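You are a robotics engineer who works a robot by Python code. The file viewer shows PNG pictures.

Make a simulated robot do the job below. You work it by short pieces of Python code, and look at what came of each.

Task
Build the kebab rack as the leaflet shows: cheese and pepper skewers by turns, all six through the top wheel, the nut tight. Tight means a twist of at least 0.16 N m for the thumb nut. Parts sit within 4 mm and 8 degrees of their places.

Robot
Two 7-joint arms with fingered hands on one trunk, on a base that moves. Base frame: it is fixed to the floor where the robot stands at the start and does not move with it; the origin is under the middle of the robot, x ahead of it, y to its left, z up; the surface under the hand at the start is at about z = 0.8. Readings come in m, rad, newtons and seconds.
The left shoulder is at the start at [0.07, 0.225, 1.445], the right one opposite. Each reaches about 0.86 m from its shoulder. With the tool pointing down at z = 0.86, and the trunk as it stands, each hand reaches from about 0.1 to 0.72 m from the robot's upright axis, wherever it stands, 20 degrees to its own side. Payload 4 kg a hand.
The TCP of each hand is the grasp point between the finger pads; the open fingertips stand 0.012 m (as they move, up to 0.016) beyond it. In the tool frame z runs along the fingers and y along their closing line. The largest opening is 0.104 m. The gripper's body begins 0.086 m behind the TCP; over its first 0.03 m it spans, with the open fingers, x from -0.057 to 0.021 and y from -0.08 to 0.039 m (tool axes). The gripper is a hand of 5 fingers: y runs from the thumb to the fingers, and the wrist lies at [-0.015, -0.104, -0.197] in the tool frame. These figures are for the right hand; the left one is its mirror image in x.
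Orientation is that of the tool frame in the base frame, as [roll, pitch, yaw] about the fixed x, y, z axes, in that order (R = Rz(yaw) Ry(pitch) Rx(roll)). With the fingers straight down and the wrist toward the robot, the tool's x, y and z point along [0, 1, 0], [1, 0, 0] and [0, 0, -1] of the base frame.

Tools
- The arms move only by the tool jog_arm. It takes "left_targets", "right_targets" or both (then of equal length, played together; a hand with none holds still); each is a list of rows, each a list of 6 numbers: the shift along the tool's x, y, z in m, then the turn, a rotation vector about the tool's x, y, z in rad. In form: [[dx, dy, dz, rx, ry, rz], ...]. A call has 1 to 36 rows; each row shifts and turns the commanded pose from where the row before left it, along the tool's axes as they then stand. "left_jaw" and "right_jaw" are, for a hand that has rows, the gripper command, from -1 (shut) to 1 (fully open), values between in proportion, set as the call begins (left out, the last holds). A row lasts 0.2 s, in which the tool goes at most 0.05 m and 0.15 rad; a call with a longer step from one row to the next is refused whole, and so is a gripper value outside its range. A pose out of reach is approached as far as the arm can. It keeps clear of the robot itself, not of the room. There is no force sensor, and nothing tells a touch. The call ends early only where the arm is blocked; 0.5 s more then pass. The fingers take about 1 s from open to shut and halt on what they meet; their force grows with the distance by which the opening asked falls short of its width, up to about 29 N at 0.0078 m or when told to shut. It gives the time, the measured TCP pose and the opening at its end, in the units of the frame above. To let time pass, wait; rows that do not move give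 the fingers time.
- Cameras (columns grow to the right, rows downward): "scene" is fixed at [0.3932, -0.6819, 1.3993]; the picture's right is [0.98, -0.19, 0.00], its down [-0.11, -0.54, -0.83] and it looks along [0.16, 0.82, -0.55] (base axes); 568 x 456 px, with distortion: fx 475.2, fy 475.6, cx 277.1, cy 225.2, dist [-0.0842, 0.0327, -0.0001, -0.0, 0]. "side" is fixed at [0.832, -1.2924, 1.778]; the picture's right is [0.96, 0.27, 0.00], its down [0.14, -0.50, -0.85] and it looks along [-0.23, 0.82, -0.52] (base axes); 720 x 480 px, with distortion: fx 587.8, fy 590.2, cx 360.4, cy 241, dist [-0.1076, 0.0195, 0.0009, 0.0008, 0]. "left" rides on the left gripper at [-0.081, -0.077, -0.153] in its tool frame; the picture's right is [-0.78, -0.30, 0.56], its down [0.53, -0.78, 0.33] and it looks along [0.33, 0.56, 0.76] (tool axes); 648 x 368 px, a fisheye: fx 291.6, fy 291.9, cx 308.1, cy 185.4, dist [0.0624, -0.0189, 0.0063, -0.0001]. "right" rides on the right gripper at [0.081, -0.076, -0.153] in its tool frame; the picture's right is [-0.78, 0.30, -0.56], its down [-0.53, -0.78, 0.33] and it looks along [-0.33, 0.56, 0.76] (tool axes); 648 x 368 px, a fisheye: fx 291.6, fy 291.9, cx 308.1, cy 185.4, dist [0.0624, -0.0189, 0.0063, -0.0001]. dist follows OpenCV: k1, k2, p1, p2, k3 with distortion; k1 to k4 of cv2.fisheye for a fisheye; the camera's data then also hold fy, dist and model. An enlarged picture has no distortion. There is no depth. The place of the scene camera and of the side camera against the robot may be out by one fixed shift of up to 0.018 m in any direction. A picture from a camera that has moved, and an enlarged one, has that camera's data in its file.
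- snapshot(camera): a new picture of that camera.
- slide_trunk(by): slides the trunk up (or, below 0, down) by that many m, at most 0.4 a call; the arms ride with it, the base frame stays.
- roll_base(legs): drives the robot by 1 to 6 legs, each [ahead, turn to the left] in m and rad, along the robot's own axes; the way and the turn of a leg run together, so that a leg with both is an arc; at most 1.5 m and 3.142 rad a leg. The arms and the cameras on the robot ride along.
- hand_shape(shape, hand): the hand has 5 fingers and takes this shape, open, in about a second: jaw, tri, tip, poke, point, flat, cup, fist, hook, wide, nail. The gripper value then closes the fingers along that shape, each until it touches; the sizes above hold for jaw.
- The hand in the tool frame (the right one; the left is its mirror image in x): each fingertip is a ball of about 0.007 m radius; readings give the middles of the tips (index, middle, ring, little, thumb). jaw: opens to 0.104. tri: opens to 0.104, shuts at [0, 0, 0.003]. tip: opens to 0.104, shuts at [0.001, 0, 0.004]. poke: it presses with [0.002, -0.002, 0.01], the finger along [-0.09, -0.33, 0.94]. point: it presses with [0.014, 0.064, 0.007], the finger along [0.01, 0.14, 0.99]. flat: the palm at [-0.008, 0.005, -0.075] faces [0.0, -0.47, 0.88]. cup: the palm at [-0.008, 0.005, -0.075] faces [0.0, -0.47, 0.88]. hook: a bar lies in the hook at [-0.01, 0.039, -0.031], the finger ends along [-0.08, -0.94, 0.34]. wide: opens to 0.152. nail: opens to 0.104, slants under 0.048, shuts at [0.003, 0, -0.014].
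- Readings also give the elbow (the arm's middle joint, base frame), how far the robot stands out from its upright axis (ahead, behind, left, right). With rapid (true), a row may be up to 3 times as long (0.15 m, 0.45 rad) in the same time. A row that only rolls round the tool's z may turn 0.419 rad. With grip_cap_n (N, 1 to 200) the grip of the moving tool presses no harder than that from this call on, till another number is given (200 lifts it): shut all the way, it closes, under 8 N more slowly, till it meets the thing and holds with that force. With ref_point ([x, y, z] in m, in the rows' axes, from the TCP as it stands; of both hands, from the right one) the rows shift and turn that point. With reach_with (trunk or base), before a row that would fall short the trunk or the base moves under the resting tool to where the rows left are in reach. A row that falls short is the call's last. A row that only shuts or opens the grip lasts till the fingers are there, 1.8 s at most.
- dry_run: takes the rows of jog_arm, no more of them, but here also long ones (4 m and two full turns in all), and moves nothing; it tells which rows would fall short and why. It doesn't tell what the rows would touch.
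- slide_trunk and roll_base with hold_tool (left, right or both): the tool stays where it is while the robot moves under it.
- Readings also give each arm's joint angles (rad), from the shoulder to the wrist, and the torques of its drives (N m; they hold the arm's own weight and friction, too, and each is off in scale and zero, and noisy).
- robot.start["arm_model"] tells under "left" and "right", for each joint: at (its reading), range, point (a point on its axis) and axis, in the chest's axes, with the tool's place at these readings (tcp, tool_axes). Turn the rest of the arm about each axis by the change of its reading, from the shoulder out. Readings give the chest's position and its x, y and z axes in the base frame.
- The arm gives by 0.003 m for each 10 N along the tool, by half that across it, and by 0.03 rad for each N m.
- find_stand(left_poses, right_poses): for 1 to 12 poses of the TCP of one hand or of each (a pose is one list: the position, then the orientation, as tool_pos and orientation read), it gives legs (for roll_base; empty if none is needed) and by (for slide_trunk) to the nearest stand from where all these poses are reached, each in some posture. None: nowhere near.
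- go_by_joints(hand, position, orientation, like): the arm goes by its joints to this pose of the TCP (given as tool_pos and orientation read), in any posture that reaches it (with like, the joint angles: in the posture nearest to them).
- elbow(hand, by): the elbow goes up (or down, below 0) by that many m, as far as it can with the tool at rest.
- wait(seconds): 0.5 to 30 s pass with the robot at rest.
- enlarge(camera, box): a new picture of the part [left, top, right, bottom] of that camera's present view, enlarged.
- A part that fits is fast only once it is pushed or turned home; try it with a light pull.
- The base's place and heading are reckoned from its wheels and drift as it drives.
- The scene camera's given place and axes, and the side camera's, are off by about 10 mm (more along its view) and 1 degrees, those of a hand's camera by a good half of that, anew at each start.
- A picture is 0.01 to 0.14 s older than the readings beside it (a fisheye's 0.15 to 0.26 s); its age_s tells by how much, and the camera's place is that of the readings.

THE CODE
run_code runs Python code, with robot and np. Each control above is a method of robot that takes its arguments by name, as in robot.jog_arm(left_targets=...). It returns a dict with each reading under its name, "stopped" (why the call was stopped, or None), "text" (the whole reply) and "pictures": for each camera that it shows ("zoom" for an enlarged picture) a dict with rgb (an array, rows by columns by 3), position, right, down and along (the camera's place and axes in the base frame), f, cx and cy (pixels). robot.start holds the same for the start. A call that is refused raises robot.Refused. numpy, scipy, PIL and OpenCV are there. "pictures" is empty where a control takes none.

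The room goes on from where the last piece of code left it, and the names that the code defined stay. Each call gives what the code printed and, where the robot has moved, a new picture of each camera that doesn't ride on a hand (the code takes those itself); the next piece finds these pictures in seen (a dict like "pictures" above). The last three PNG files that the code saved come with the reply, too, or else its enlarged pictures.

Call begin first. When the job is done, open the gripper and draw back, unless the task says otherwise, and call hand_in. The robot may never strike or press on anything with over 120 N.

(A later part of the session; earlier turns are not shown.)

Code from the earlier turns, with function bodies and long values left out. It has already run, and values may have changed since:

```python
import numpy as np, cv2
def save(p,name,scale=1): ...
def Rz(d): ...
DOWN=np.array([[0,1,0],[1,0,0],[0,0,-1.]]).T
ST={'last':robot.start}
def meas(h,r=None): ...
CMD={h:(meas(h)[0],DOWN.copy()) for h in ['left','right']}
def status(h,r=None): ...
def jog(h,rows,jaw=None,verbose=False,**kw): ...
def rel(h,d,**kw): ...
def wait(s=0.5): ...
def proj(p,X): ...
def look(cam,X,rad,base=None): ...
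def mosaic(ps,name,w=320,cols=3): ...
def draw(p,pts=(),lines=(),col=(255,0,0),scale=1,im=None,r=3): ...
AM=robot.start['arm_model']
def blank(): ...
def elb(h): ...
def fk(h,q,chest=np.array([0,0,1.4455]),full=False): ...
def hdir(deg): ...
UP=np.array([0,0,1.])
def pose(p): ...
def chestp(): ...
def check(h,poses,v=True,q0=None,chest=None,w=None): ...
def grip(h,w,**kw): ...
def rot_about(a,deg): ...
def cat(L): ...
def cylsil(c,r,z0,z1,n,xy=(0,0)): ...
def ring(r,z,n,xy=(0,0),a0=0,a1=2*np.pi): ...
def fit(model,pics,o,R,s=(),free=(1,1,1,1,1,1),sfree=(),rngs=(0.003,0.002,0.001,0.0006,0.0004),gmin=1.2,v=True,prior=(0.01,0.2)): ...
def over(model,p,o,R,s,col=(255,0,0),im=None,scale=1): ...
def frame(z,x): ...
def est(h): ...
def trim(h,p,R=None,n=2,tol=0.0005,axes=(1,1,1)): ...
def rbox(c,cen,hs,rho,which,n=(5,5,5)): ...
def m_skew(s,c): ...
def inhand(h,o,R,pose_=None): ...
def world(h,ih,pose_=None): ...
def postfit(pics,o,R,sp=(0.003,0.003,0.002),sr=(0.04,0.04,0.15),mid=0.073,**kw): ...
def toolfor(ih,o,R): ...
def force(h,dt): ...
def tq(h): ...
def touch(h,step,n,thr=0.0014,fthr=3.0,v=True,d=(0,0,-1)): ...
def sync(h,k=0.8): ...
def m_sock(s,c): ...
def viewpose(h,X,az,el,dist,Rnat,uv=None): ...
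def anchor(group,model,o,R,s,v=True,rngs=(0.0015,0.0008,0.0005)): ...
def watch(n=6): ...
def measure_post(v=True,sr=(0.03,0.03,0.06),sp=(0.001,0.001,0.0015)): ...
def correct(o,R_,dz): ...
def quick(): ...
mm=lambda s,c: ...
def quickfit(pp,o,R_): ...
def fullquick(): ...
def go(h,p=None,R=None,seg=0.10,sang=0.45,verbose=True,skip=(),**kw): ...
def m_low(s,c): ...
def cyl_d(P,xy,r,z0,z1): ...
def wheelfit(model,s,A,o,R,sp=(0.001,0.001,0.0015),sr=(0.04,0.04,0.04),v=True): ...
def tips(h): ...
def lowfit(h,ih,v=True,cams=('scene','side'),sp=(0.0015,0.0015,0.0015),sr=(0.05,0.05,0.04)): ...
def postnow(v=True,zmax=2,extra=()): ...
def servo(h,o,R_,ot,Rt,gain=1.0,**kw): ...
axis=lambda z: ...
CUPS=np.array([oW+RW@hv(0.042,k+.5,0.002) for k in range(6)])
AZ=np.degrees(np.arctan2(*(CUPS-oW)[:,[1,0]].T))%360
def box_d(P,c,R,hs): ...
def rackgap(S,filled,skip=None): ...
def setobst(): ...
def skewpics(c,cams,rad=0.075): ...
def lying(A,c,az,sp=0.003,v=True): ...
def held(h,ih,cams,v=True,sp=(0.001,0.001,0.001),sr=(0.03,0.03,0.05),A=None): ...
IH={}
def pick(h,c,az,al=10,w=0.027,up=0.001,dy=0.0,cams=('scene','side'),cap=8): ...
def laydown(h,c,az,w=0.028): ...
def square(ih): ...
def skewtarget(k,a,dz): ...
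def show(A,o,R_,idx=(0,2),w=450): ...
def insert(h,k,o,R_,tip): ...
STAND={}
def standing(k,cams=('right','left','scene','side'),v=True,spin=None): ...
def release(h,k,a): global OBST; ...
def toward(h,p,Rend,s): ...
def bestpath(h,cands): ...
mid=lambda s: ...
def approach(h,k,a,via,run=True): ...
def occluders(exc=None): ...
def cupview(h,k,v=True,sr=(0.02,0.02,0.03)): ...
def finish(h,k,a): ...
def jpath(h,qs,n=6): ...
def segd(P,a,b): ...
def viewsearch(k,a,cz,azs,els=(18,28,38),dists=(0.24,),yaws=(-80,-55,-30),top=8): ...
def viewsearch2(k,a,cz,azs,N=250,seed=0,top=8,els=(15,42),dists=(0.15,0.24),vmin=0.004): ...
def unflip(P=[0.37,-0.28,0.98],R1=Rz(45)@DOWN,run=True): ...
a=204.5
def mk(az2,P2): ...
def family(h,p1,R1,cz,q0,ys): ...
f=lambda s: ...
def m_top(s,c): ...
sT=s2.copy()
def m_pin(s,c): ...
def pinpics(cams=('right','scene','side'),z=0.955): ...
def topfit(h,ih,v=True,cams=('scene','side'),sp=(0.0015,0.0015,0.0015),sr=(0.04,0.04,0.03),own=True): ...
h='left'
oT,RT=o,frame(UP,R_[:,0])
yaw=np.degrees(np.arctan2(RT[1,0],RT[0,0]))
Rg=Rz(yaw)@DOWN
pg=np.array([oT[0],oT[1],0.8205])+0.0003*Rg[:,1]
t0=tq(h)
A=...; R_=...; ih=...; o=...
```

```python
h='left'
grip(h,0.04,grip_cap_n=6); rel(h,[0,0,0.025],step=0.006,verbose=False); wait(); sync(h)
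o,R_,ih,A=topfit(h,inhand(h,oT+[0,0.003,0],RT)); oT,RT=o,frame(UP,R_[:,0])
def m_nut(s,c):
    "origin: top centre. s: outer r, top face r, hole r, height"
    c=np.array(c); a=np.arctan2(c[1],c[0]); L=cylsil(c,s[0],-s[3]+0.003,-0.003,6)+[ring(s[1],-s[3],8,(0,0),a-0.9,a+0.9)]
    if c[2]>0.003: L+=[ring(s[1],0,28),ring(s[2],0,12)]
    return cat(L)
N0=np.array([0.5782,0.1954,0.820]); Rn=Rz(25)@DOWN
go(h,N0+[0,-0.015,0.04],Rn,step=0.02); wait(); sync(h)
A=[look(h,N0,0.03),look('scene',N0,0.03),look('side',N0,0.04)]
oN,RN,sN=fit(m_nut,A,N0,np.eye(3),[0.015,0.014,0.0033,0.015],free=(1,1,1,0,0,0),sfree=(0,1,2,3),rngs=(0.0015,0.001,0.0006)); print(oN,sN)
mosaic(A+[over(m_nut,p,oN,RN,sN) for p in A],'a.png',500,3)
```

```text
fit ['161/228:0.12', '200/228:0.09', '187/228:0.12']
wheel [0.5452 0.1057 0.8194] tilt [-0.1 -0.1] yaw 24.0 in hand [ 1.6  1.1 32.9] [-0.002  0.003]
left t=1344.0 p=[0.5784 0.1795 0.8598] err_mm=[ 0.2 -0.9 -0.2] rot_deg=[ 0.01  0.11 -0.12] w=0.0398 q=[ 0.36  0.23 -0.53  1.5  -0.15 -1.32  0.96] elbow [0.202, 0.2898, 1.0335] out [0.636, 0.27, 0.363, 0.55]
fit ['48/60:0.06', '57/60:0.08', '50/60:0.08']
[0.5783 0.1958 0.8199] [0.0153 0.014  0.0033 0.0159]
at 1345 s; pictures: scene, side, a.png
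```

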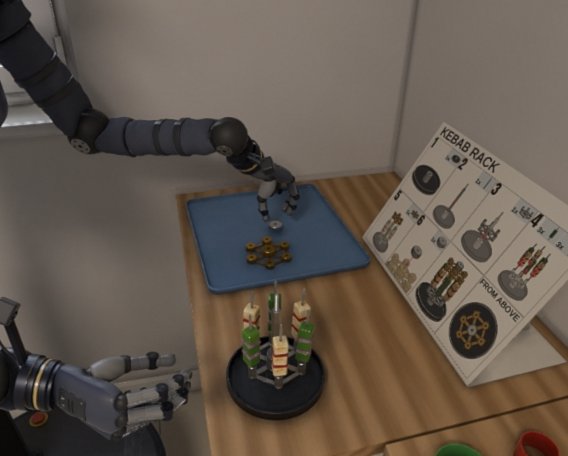

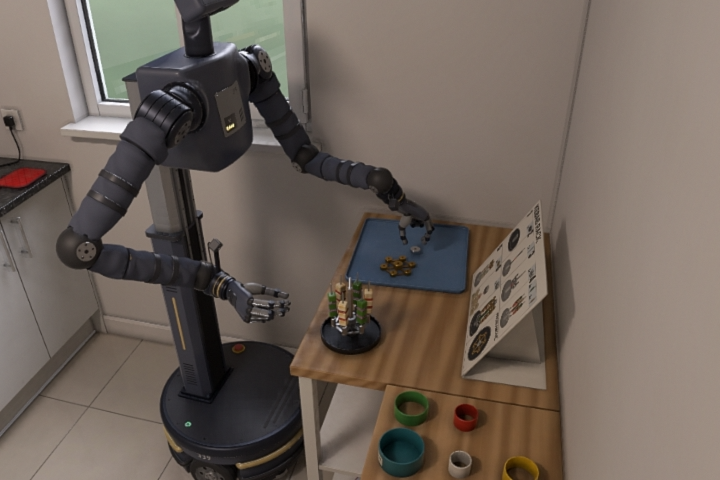

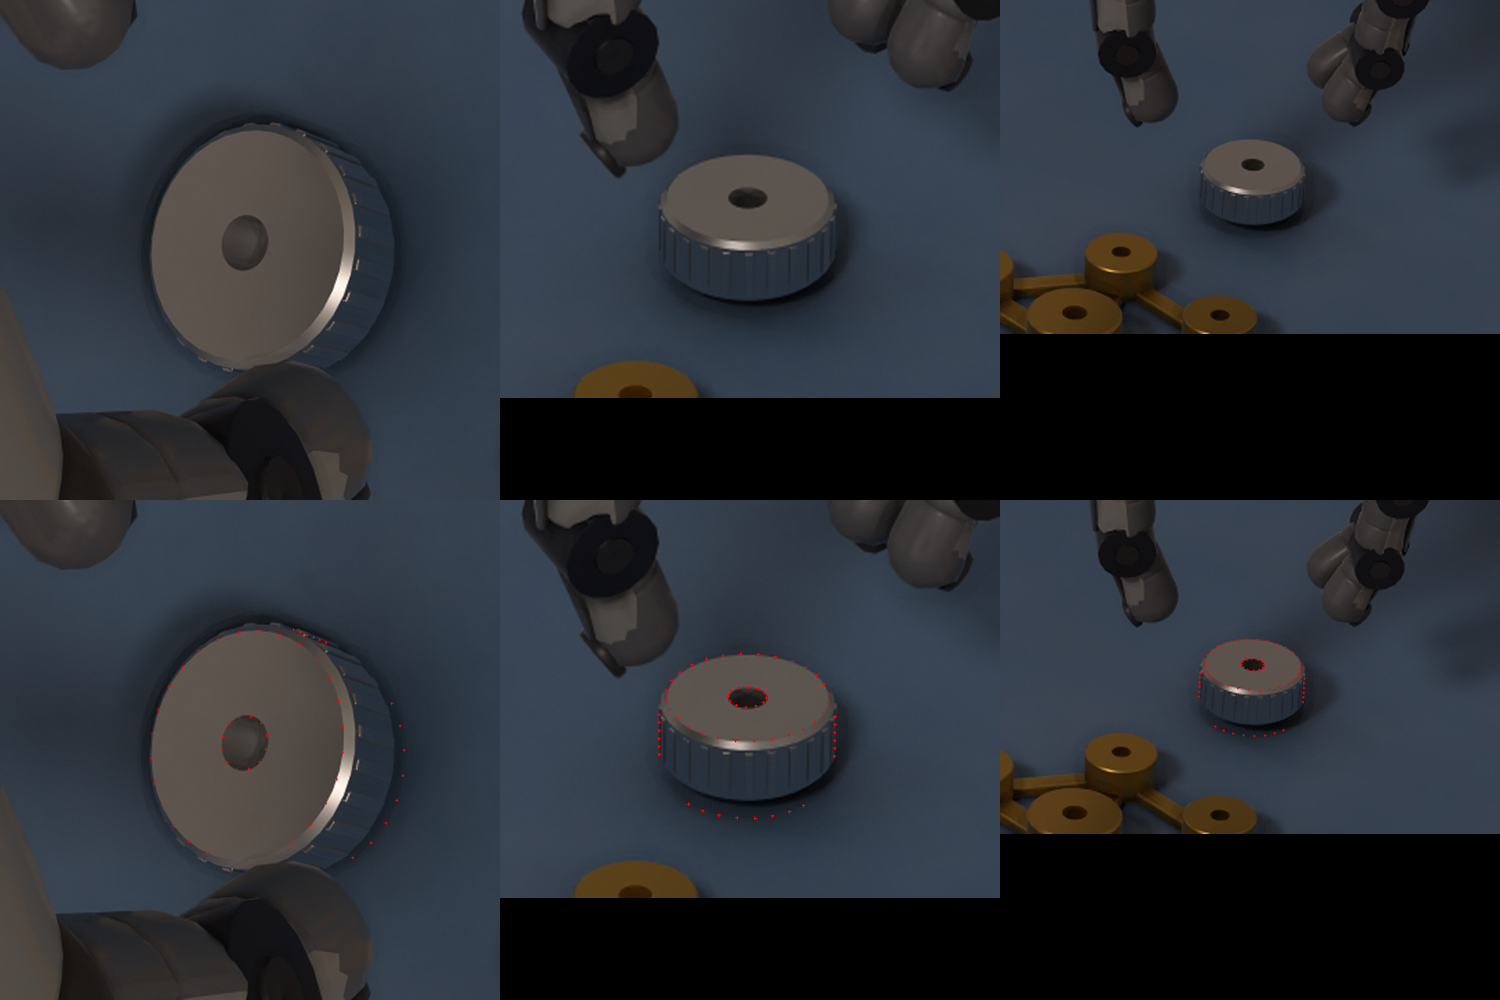

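```python
h='left'; sN[3]=0.0112
grip(h,0.036,grip_cap_n=6)
pg=np.array([oN[0],oN[1],0.8208])
go(h,pg+[0,0,0.014],Rn,step=0.008,verbose=False); trim(h,pg+[0,0,0.014],Rn,n=2)
rel(h,[0,0,-0.014],step=0.004,verbose=False); trim(h,pg,Rn,n=2)
t0=tq(h); grip(h,0,grip_cap_n=6); wait(); print(tips(h),force(h,tq(h)-t0)[:3].round(1))
for i in range(8):
    rel(h,[0,0,-0.001],verbose=False); wait(); pe=est(h)[0]; F=force(h,tq(h)-t0)
    print(f'cmd {CMD[h][0][2]:.4f} z {pe[2]:.4f} F {F[:3].round(1)}',tips(h))
    if pe[2]<0.8158 or F[2]>12: break
grip(h,0.036); wait(); rel(h,[0,0,0.03],step=0.008,verbose=False); wait(); sync(h); blank()
```

```text
trim left left over mm [ 0.3  0.3 -0.9]
trim left left over mm [-1.4 -0.3 -1.5]
[ -8.5  19.3   4.1   9.1  20.2   4.   -0.6 -19.2   3.1] [-1.1 -0.3  0.1]
cmd 0.8209 z 0.8223 F [-0.9  0.3  0.4] [ -9.8  18.8   4.1   9.1  20.2   4.   -0.6 -19.2   3.1]
cmd 0.8199 z 0.8222 F [-1.2  0.1  3.2] [ -9.8  18.8   4.1   9.   18.6   4.1  -0.6 -19.2   3.1]
cmd 0.8189 z 0.8220 F [-1.8  0.7  4.4] [ -9.8  18.8   4.1   9.   18.6   4.1  -0.6 -19.2   3.1]
cmd 0.8179 z 0.8219 F [1.3 0.1 2.9] [ -9.8  18.8   4.1   8.5  20.4   3.   -0.6 -19.2   3.1]
cmd 0.8169 z 0.8219 F [-0.2  0.2  5.2] [ -9.8  18.8   4.1   8.5  19.1   3.1  -0.6 -19.2   3.1]
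cmd 0.8159 z 0.8209 F [-0.7  0.1  6.9] [ -9.8  18.8   4.1   8.5  19.1   3.1  -0.6 -19.2   3.1]
cmd 0.8149 z 0.8185 F [-1.6  0.3  7.1] [ -9.8  18.8   4.1   8.8  20.8   4.1  -0.6 -19.2   3.1]
cmd 0.8139 z 0.8180 F [-0.4  0.1  5.8] [ -9.8  18.8   4.1   8.8  20.8   4.1  -0.6 -19.2   3.1]
at 1367 s; pictures: scene, side, a.png
```

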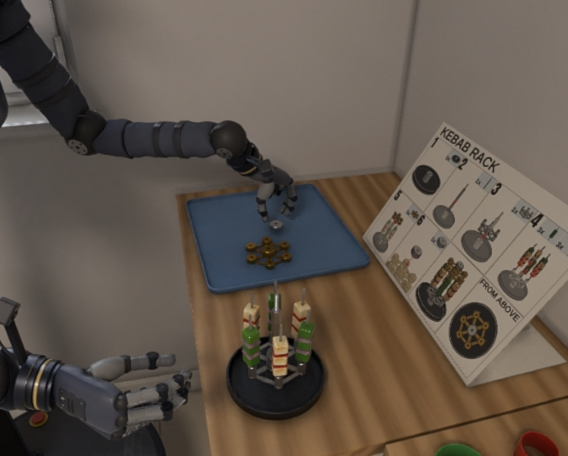

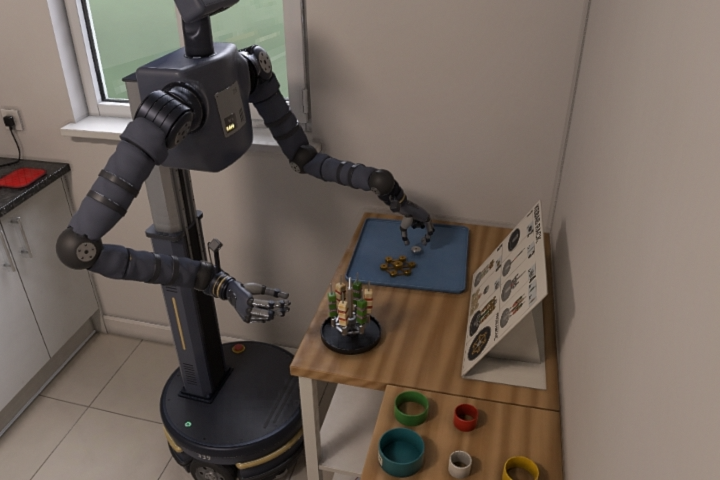

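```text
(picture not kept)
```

```python
h='left'
yaw=np.degrees(np.arctan2(RT[1,0],RT[0,0]))-30; Rg=rot_about(hdir(yaw+90),-5)@Rz(yaw)@DOWN; print(Rg.round(2))
grip(h,0.030,grip_cap_n=6)
pg=np.array([oT[0],oT[1],0.8178])-0.0012*hdir(yaw)
go(h,pg+[0,0,0.03],Rg,step=0.015,seg=0.04,sang=0.25); wait(); sync(h)
go(h,pg+[0,0,0.015],Rg,step=0.006,verbose=False); trim(h,pg+[0,0,0.015],Rg,n=3)
rel(h,[0,0,-0.009],step=0.003,verbose=False); trim(h,pg+[0,0,0.006],Rg,n=3,tol=0.0006)
print(touch(h,0.0015,6,fthr=1.5)); print(tips(h),(est(h)[0]-pg)*1000)
o,R_,ih,A=topfit(h,inhand(h,oT,RT)); mosaic(A,'a.png',550,3)
```

```text
[[ 0.1   0.99  0.09]
 [ 0.99 -0.1  -0.01]
 [ 0.    0.09 -1.  ]]
left t=1374.2 p=[0.5458 0.1064 0.8464] err_mm=[ 1.8  0.6 -1.4] rot_deg=[ 0.19  0.19 -0.28] w=0.0312 q=[ 0.21  0.21 -0.52  1.61 -0.03 -1.03  0.49] elbow [0.1565, 0.283, 1.0137] out [0.604, 0.27, 0.355, 0.55]
trim left left over mm [0.  0.6 0.7]
trim left left over mm [ 0.6 -0.   0.7]
p [0.5435 0.1063 0.8225] lag 0.8 F [ 0.3 -0.1 -0.9] M [-0.01 -0.09  0.05]
p [0.5442 0.1056 0.8207] lag 0.5 F [ 0.5 -0.4 -0.6] M [ 0.05 -0.04  0.06]
p [0.544  0.1055 0.8197] lag 1.1 F [ 0.5 -0.4 -0.6] M [ 0.07 -0.03  0.06]
p [0.5439 0.1059 0.8187] lag 1.6 F [0.1 0.1 0.6] M [ 0.   -0.28  0.09]
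p [0.544  0.1059 0.8188] lag 3.2 F [-1.3  0.6  3.9] M [-0.03 -0.11  0.01]
True
[ -8.6  21.5   4.3   9.6  22.2   3.9  -0.3 -22.8   3. ] [0.0077 0.1198 1.0141]
fit ['124/228:0.13', '158/228:0.11', '160/228:0.12']
wheel [0.5452 0.1055 0.8195] tilt [-0.1 -0.1] yaw 23.9 in hand [-0.2  1.2 -0.6] [-0.003  0.082]
at 1391 s; pictures: scene, side, a.png
```

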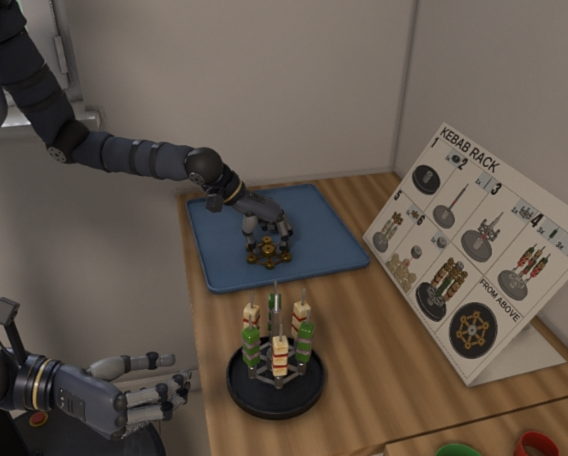

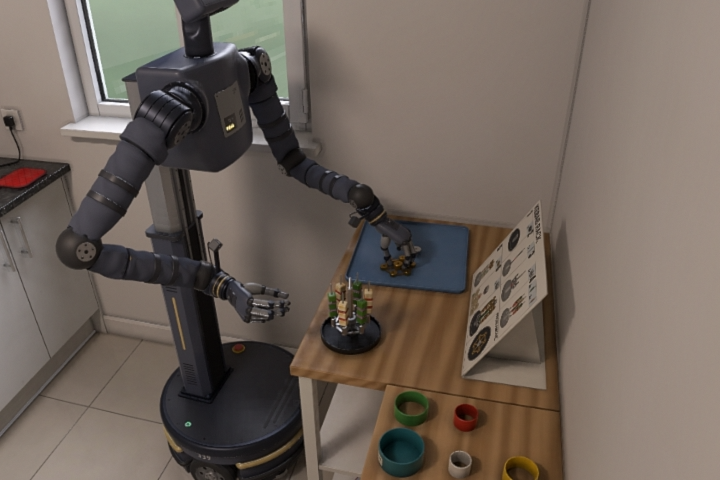

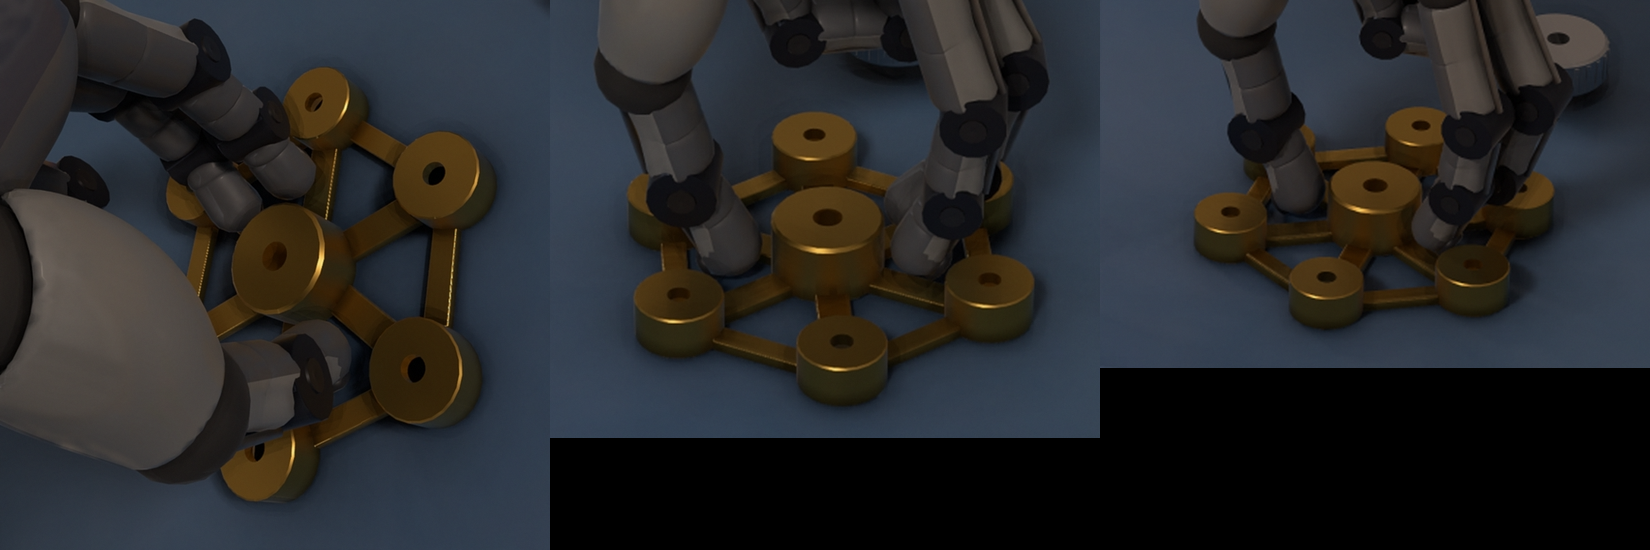

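```python
h='left'
rel(h,[0.0005,0,0.0022],verbose=False); wait(); t0=tq(h); print(est(h)[0])
grip(h,0,grip_cap_n=6); wait(); print(tips(h))
jog(h,[[0]*6]*2,jaw=-1,grip_cap_n=8); wait(); print(tips(h),force(h,tq(h)-t0)[:3].round(1))
o,R_,ih,A=topfit(h,inhand(h,oT,RT))
for i in range(3):
    rel(h,[0,0,0.003],step=0.0015,verbose=False); wait(); o,R_,ih,A=topfit(h,ih,v=False); print(tips(h),force(h,tq(h)-t0)[:3].round(1))
mosaic([over(m_top,p,o,R_,sT) for p in A],'a.png',550,3)
```

```text
[0.5449 0.1062 0.8188]
[ -9.1  16.6   4.6   8.6  14.3   3.6  -0.1 -17.2   3.2]
[ -8.8  15.1   4.7   8.8  15.1   4.   -0.5 -16.    3.3] [ 0.1  0.6 -1.5]
fit ['121/228:0.10', '156/228:0.12', '149/228:0.11']
wheel [0.5454 0.1051 0.8199] tilt [-0.  -0.1] yaw 23.4 in hand [-1.   1.  -1.4] [-0.002  0.087]
wheel [0.5452 0.1054 0.8216] tilt [-1.  -1.9] yaw 20.5 in hand [-0.3  0.9 -1.7] [-0.035  0.077]
[ -8.8  15.1   4.7   8.8  15.1   4.    1.8 -16.1   2.5] [ 0.5  0.5 -4.6]
wheel [0.5452 0.1058 0.824 ] tilt [-1.2 -2.4] yaw 20.6 in hand [-0.7  0.7 -1.4] [-0.043  0.074]
[ -8.8  15.1   4.7   8.8  15.1   4.    1.8 -16.1   2.5] [ 0.7  0.3 -4.6]
wheel [0.5448 0.1064 0.8273] tilt [-1.3 -2.4] yaw 20.5 in hand [-0.5  1.1 -0.7] [-0.044  0.072]
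[ -8.8  15.1   4.7   8.8  15.1   4.    1.8 -16.1   2.5] [ 1.1 -0.4 -4.6]
at 1399 s; pictures: scene, side, a.png
```

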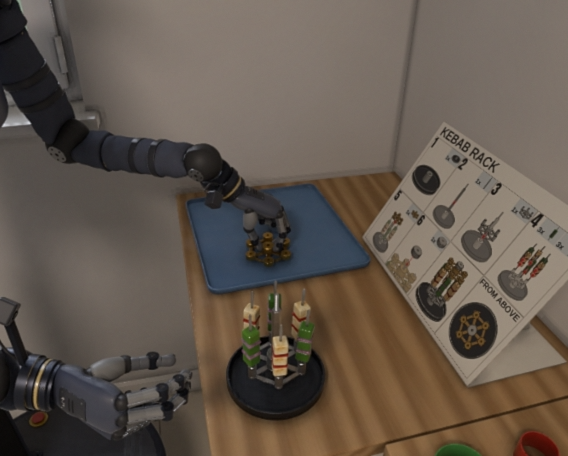

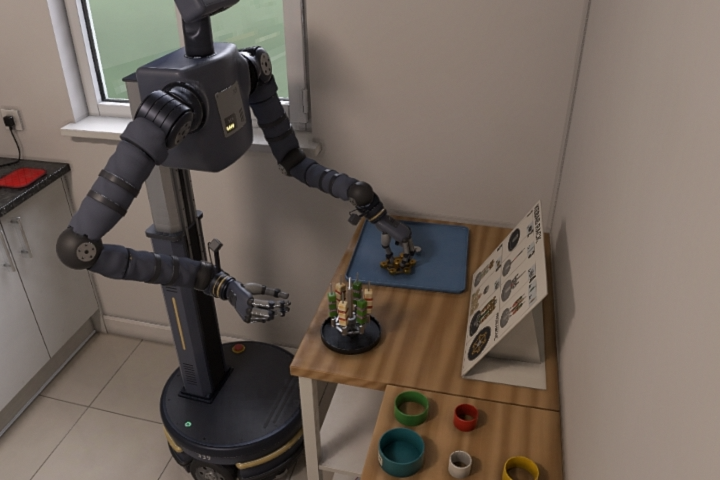

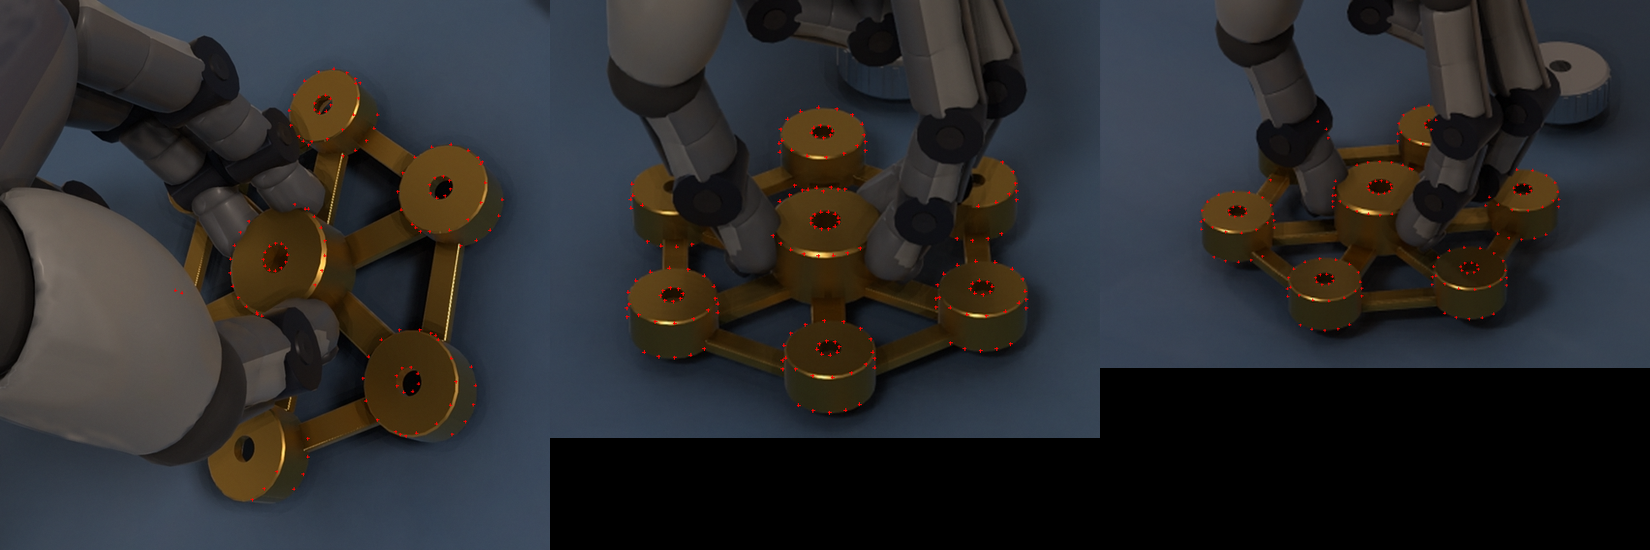

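```python
h='left'
wait(15); o,R_,ih,A=topfit(h,ih,v=False); print(tips(h))
Rc=CMD[h][1]
def wr(ds): return [list(Rc.T@np.array(d,float))+[0,0,0] for d in ds]
for rep in range(2):
    jog(h,wr([[0,0,0.012],[0,0,-0.012],[0,0,0.012],[0,0,-0.012],[0,0,0],[0,-0.015,0],[0,0.015,0],[0,0,0],[-0.015,0,0],[0.015,0,0]])); wait()
    o,R_,ih,A=topfit(h,ih,v=False); print(tips(h))
wait(15); o,R_,ih,A=topfit(h,ih,v=False); print(tips(h))
mosaic([over(m_top,p,o,R_,sT) for p in A],'a.png',550,3)
```

```text
wheel [0.5444 0.1065 0.8269] tilt [-1.5 -1. ] yaw 20.3 in hand [-0.5  0.6 -0.4] [-0.02   0.066]
[ -8.8  15.1   4.7   9.5  15.8   3.7  -0.3 -16.6   2.5]
wheel [0.5454 0.1046 0.8264] tilt [-1.4 -1.1] yaw 20.4 in hand [-1.  -0.5 -1.8] [-0.02   0.069]
[ -8.8  15.1   4.7   9.5  15.8   3.7   1.  -15.9   3.4]
wheel [0.5449 0.1052 0.8272] tilt [-1.7 -1.1] yaw 20.2 in hand [-0.7  0.  -0.8] [-0.022  0.063]
[ -8.8  15.1   4.7   9.5  15.8   3.7   1.  -15.9   3.4]
wheel [0.5455 0.1051 0.8276] tilt [-1.  -0.7] yaw 20.4 in hand [-0.7  0.3 -1.1] [-0.013  0.075]
[ -8.8  15.1   4.7   9.5  15.8   3.7   0.3 -16.    3.4]
at 1435 s; pictures: scene, side, a.png
```

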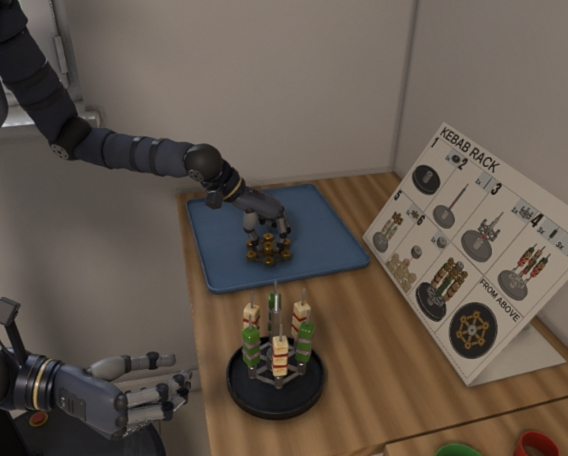

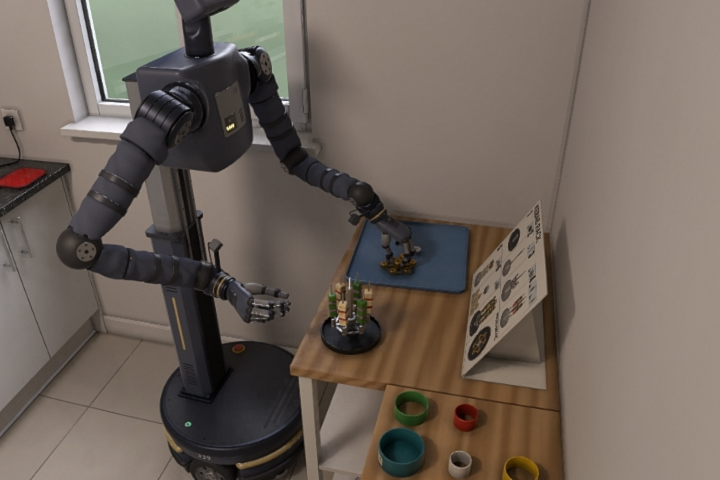

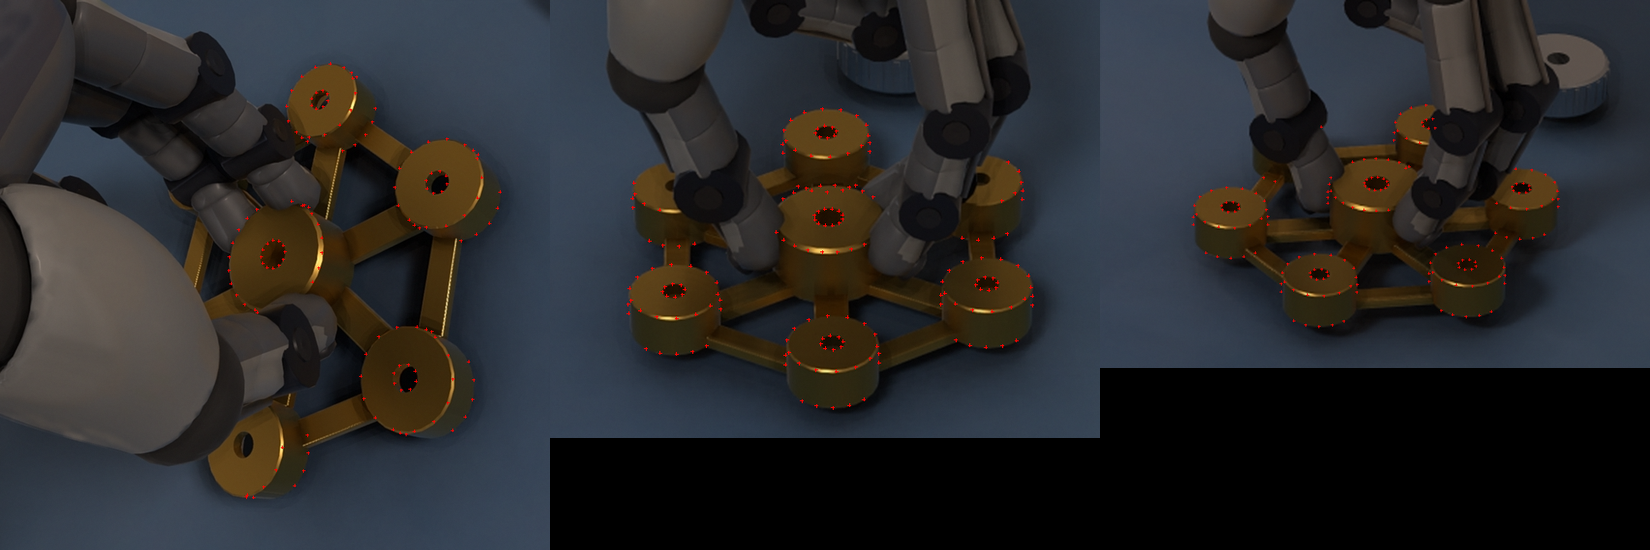

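```python
h='left'; IH[h]=ih
go('right',[0.325,-0.29,0.845],step=0.02)
AX=np.array([0.4972,-0.2155])
for yw in (24.5,-35.5):
    P=[[0.54,0.08,0.842],[0.52,-0.06,0.842],[0.52,-0.06,1.008],[*AX,1.008],[*AX,0.964]]; pth=[]
    for i,p in enumerate(P): pth.append(toolfor(ih,np.array(p),Rz(yw if i else 20)))
    check(h,pth)
a=look('right',[*AX,0.96],0.07); save(a,'a.png'); print(pose(a)[0])
```

```text
right t=1436.7 p=[ 0.3255 -0.29    0.8432] err_mm=[ 0.5  0.  -1.8] rot_deg=[-0.5  -0.52  0.3 ] w=0.0232 q=[-0.45  0.75 -0.79  1.64  1.53  1.16  0.65] elbow [-0.0268, -0.4402, 1.0966] out [0.598, 0.27, 0.371, 0.521]
Traceback (most recent call last):
  File "code157", line 7, in <module>
    check(h,pth)
    ~~~~~^^^^^^^
  File "code25", line 21, in check
    q,sh,tr=sim(h,ST['last'][h+'_joint angles'] if q0 is None else q0,poses,chest,trace=True); Q=np.array([t[0] for t in tr]); lo,hi=np.array(AM[h]['range']).T
            ~~~^^^^^^^^^^^^^^^^^^^^^^^^^^^^^^^^^^^^^^^^^^^^^^^^^^^^^^^^^^^^^^^^^^^^^^^^^^^^^^
  File "code15", line 8, in sim
    p0,R0=fk(h,q,chest); p1=np.array(p1,float); w=logR(R0.T@R1); n=max(1,int(np.linalg.norm(p1-p0)/0.01),int(np.linalg.norm(w)/0.04))
          ~~^^^^^^^^^^^
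  File "code16", line 8, in fk
    a=AX[h][i]; c=PT[h][i]; pts.append(R@c+t+chest); axs.append(R@a)
      ~~^^^
IndexError: only integers, slices (`:`), ellipsis (`...`), numpy.newaxis (`None`) and integer or boolean arrays are valid indices
at 1437 s; pictures: scene, side
```

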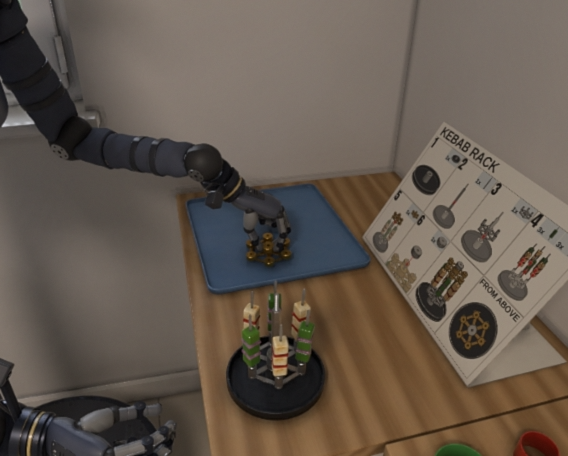

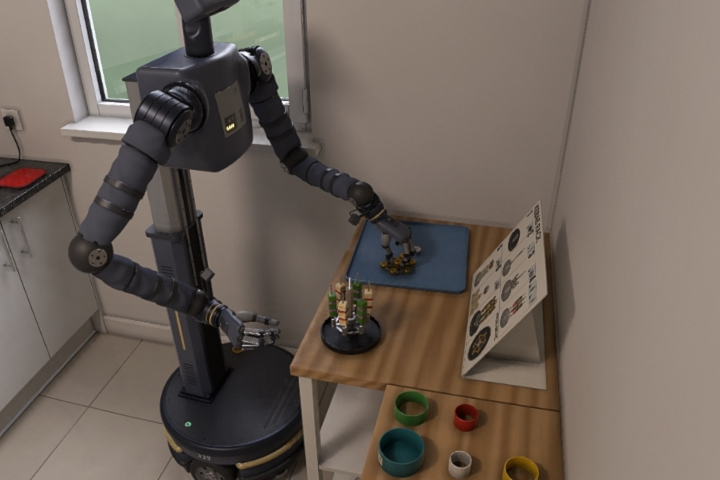

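```python
import linecache
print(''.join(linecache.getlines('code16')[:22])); RAX=np.array([0.4972,-0.2155]); blank()
```

```text
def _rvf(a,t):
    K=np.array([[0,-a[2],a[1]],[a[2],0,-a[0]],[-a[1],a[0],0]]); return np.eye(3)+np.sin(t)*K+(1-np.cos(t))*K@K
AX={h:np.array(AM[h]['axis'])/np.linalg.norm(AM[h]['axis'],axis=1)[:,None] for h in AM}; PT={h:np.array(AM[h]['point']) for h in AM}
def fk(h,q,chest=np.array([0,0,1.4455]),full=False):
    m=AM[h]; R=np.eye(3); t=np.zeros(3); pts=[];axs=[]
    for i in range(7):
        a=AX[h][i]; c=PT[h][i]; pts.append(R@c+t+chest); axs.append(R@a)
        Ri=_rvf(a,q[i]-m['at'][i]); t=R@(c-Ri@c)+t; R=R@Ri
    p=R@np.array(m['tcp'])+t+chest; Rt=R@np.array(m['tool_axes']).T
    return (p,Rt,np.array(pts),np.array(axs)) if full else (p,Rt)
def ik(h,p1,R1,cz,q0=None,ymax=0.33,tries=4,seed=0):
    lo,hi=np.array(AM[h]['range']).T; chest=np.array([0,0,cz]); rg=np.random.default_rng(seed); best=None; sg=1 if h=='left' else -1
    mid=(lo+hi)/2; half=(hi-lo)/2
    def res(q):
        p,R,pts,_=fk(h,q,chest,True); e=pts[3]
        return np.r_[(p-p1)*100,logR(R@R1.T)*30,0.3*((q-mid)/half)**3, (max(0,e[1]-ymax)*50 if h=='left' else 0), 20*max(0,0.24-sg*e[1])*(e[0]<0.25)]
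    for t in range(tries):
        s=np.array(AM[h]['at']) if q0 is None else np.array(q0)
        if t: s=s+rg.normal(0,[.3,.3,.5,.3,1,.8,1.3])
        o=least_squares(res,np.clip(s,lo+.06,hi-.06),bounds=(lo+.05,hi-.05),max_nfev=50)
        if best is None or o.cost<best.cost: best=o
at 1437 s; pictures: a.png
```

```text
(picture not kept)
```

```python
AX={h:np.array(AM[h]['axis'])/np.linalg.norm(AM[h]['axis'],axis=1)[:,None] for h in AM}
h='left'; print(fk(h,ST['last']['left_joint angles'],chestp())[0],meas(h)[0])
for yw in (24.5,-35.5):
    P=[[0.54,0.08,0.842],[0.52,-0.06,0.842],[0.52,-0.06,1.008],[*RAX,1.008],[*RAX,0.964]]; pth=[]
    for i,p in enumerate(P): pth.append(toolfor(ih,np.array(p),Rz(yw if i else 20)))
    check(h,pth)
a=look('right',[*RAX,0.96],0.07); save(a,'a.png'); print(pose(a)[0])
```

```text
[0.5437 0.1055 0.8265] [0.5452 0.1058 0.8263]
sim left: short 31.6 margin [1.39 0.02 1.52 0.77 2.43 0.43 1.94] q [ 0.61 -0.38 -1.04  1.21 -0.28 -1.47  1.06] elbow [0.248 0.086 1.089] {'wall': 57, 'sill': 12, 'table': 21, 'leaf': 170, 'obst': -3, 'arm': 187}
sim left: short 0.0 margin [1.39 0.27 1.5  0.87 2.   0.81 2.42] q [ 0.78 -0.13 -1.07  1.28  0.63 -1.05  0.01] elbow [0.306 0.165 1.106] {'wall': 53, 'sill': 6, 'table': 21, 'leaf': 170, 'obst': 4, 'arm': 191}
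[ 0.179  -0.281   0.9435]
at 1437 s; pictures: a.png
```

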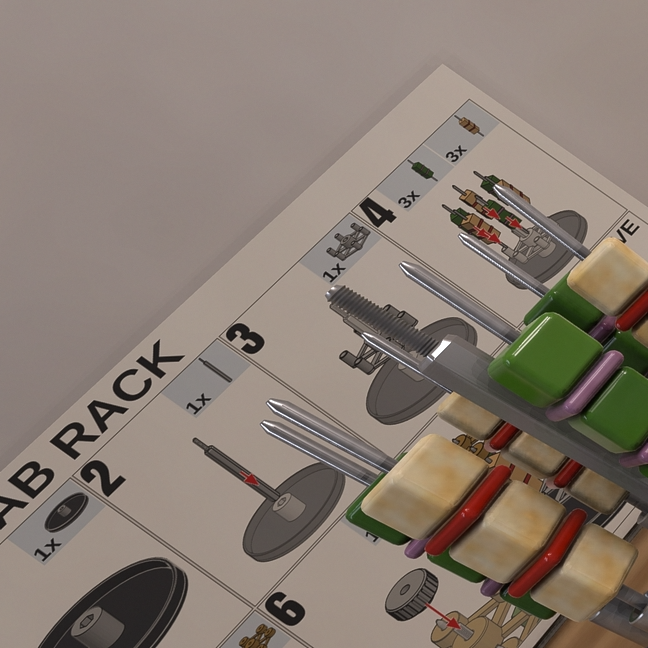

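```python
def m_thr(s,c): 
    "origin: thread tip centre"
    return cat(cylsil(np.array(c),s[0],-0.025,-0.003,16))
def tipsnow(A,v=True):
    out=[]
    for k in range(6):
        o0=STAND[k][0]+STAND[k][1][:,2]*0.0625
        o,R_,_=fit(m_pin,A,o0,STAND[k][1],[0.002,-0.024,-0.006],free=(1,1,0,0,0,0),rngs=(0.0012,0.0007,0.0005),v=False); out.append(o)
    if v: print('pins',[tuple(((o-CUPS[k])[:2]*1000).round(1).tolist()) for k,o in enumerate(out)])
    return np.array(out)
A=pinpics(); PINS=tipsnow(A)
oP,_,s_=fit(m_thr,A,[*RAX,0.977],np.eye(3),[0.003],free=(1,1,0,0,0,0),sfree=(0,),rngs=(0.0015,0.0008,0.0005)); print(oP,s_)
ims=[]
for p in A:
    im=over(m_thr,p,oP,np.eye(3),s_,col=(0,255,0))
    ims.append(draw(p,proj(p,np.vstack([PINS,oP])),im=im))
mosaic(ims,'a.png',600,3)
print('rel to thread',[(np.round(np.hypot(*(P-oP)[:2])*1000,1),np.round(np.degrees(np.arctan2(*(P-oP)[1::-1]))%360-AZ[k],1)) for k,P in enumerate(PINS)])
```

```text
pins [(4.8, -2.0), (3.0, -1.4), (5.0, -0.7), (-1.4, -4.3), (1.0, -5.5), (4.6, -2.0)]
fit ['25/32:0.14', '31/32:0.04', '24/32:0.05']
[ 0.4971 -0.2152  0.977 ] [0.0031]
rel to thread [(np.float64(45.3), np.float64(-4.6)), (np.float64(40.9), np.float64(-3.8)), (np.float64(37.9), np.float64(-3.0)), (np.float64(45.5), np.float64(4.1)), (np.float64(47.5), np.float64(1.4)), (np.float64(46.6), np.float64(0.9))]
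at 1437 s; pictures: a.png
```

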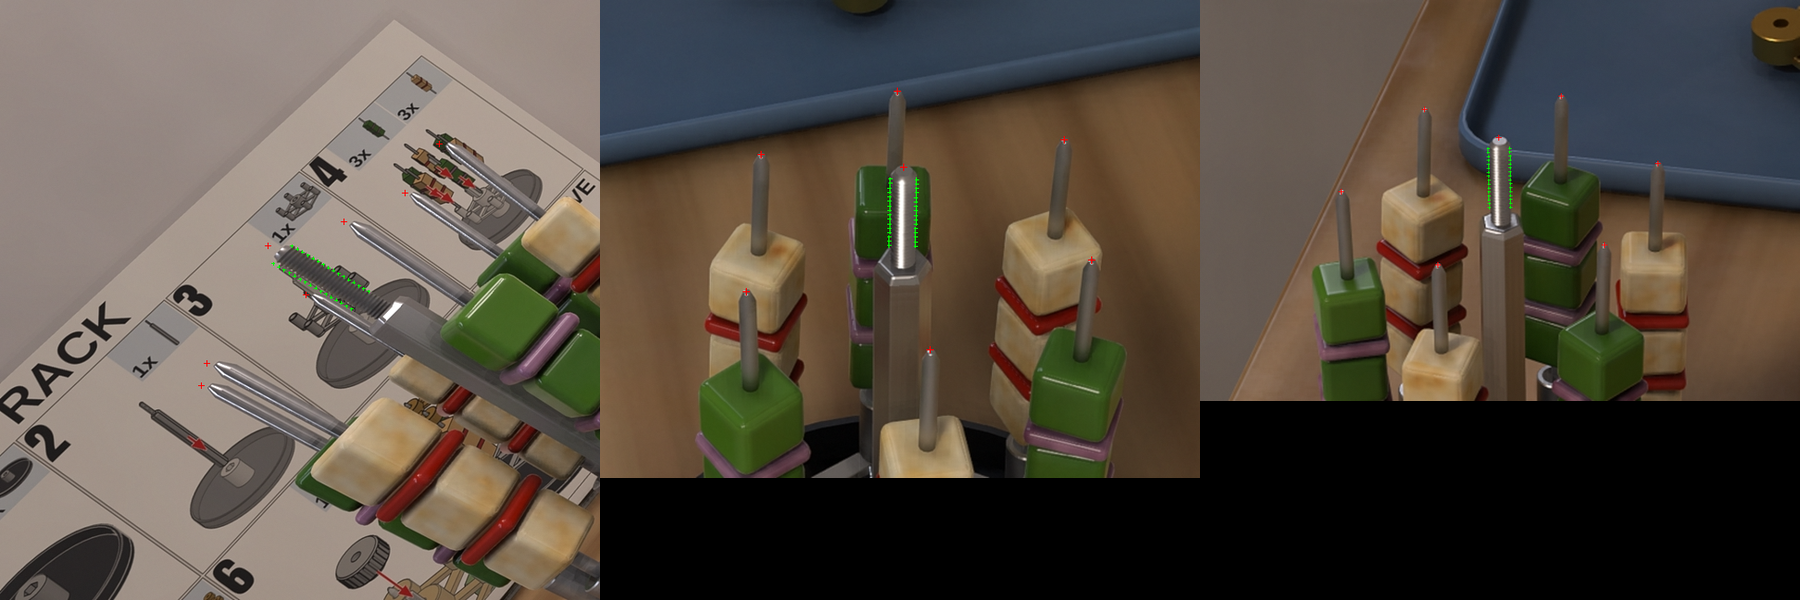

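```python
h='left'; oP[2]=0.976
def wgo(p,yw,**kw):
    a=dict(step=0.015,ang=0.07,seg=0.06,sang=0.3,verbose=False); a.update(kw); go(h,*toolfor(IH[h],np.array(p,float),Rz(yw)),**a)
wgo([0.548,0.10,0.842],20,step=0.006); wgo([0.56,-0.05,0.842],10); wgo([0.56,-0.06,0.842],-35.5); wait()
o,R_,ih,A=topfit(h,IH[h]); IH[h]=ih; print(status(h),elb(h),tips(h))
assert ih[0][2]<0.0003
wgo([0.545,-0.08,1.005],-35.5); wait()
o,R_,ih,A=topfit(h,IH[h],cams=('scene','side','right')); IH[h]=ih; print(status(h),elb(h),tips(h))
mosaic([A[-1],over(m_top,A[1],o,R_,sT)],'a.png',750,2)
```

```text
fit ['115/228:0.17', '107/228:0.15', '139/228:0.13']
wheel [ 0.559  -0.0612  0.842 ] tilt [-1.1 -0.2] yaw -34.8 in hand [-1.3  0.2 -1.3] [-0.033  0.064]
left t=1448.1 p=[ 0.5599 -0.061   0.8407] err_mm=[-0.6 -1.5 -0.2] rot_deg=[ 0.19  0.14 -0.14] w=0.0166 q=[ 0.7   0.14 -1.01  1.1   0.97 -0.79 -0.47] elbow [0.2879, 0.2548, 1.0832] out [0.624, 0.27, 0.335, 0.521] [ -9.   15.1   4.3   8.8  14.7   3.9  -0.3 -16.3   3.3]
fit ['70/228:0.24', '131/228:0.10', '140/228:0.14', '39/60:0.09']
wheel [ 0.5448 -0.0802  1.004 ] tilt [-0.7 -0.8] yaw -37.1 in hand [-0.6  0.5 -0.7] [-0.056  0.07 ]
left t=1452.1 p=[ 0.5449 -0.0791  1.0029] err_mm=[-1.2  0.2 -0.7] rot_deg=[-0.15  0.31 -0.24] w=0.0157 q=[ 0.86  0.19 -0.97  1.48  0.94 -1.14 -0.15] elbow [0.3257, 0.2754, 1.1241] out [0.612, 0.27, 0.348, 0.521] [ -9.   15.1   4.3   8.8  14.7   3.9  -0.3 -16.3   3.3]
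at 1452 s; pictures: scene, side, a.png
```

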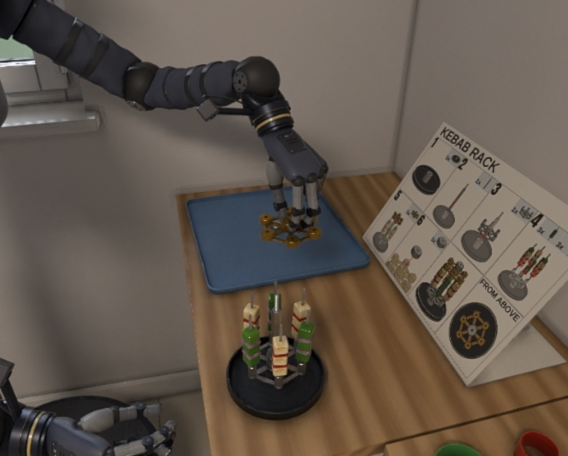

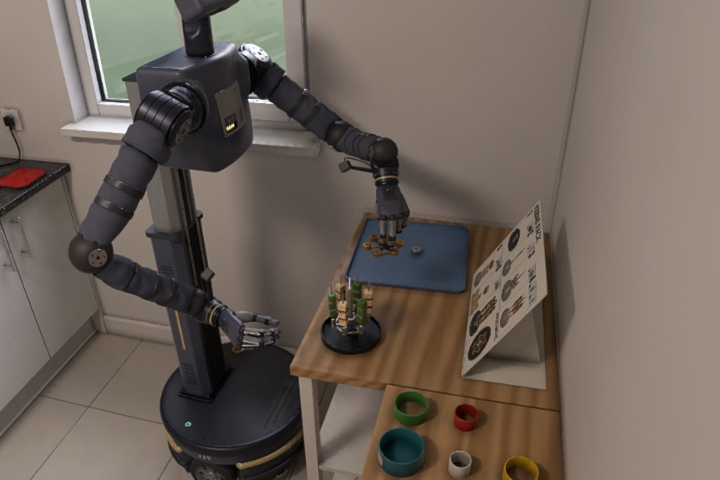

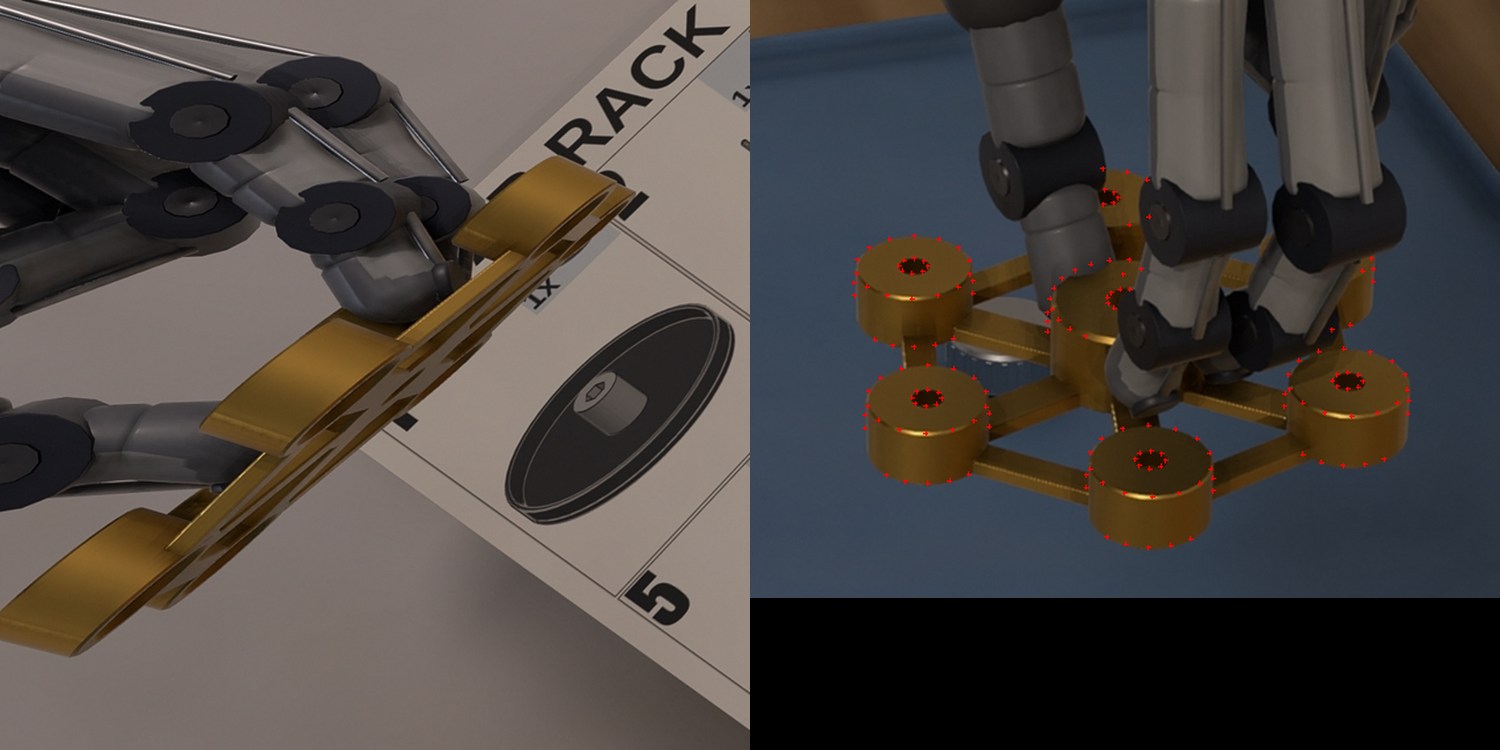

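```python
h='left'
wgo([oP[0],oP[1],1.003],-36,step=0.012); wait()
def m_rack(s,c):
    "world-fixed edges near the top: thread and pins; origin: thread tip"
    c=np.array(c); L=cylsil(c,0.0031,-0.025,-0.003-s[0],12)
    return cat(L)
def overview(v=True,sp=(0.001,0.001,0.001),sr=(0.03,0.03,0.02)):
    c=world(h,IH[h])[0]; X=np.array([oP[0],oP[1],(c[2]-0.01+0.965)/2])
    A=[look('left',X,0.062),look('scene',X,0.068),look('side',X,0.085),look('right',X,0.062)]
    dl=[]
    o,R_=wheelfit(m_top,sT,A[:3],*world(h,IH[h]),v=v,sp=sp,sr=sr)
    # lateral place of the wheel in the right camera, against the thread in the same picture
    dr=anchor([A[3]],m_thr,oP,np.eye(3),[0.0031],v=False); oc,Rc=pose(A[3]); A[3]['pose']=(oc+[0,0,dr[2]],Rc)
    dz=anchor([dict(A[3])],m_top,o,R_,sT,v=False,rngs=(0.003,0.0015,0.0008))
    IH[h]=inhand(h,o,R_)
    print('hub-thread mm',((o-oP)*1000).round(1),'tilt',np.degrees(R_[:2,2]).round(1),'yaw',round(np.degrees(np.arctan2(R_[1,0],R_[0,0])),1),'in hand',(IH[h][0]*1000).round(1),'right cam: thread',(dr*1000).round(1),'wheel',(dz*1000).round(1))
    return o,R_,A
o,R_,A=overview(); print(status(h),elb(h))
mosaic([over(m_thr,p,oP,np.eye(3),[0.0031],col=(0,255,0),im=over(m_top,p,o,R_,sT)) for p in A],'a.png',650,2)
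```

```text
fit ['98/228:0.18', '123/228:0.17', '126/228:0.12']
hub-thread mm [-1.2 -0.6 26.8] tilt [-0.1  0.8] yaw -35.3 in hand [-1.5  0.3 -0.3] right cam: thread [ 0.1  0.1 -0.8] wheel [ 0.1  0.6 -1.4]
left t=1456.5 p=[ 0.4972 -0.2146  1.0022] err_mm=[-0.1 -0.  -0.1] rot_deg=[ 0.15  0.11 -0.15] w=0.0158 q=[ 0.93 -0.08 -1.16  1.33  0.8  -1.06  0.13] elbow [0.3365, 0.1799, 1.1426] out [0.564, 0.27, 0.308, 0.522]
at 1456 s; pictures: scene, side, a.png
```

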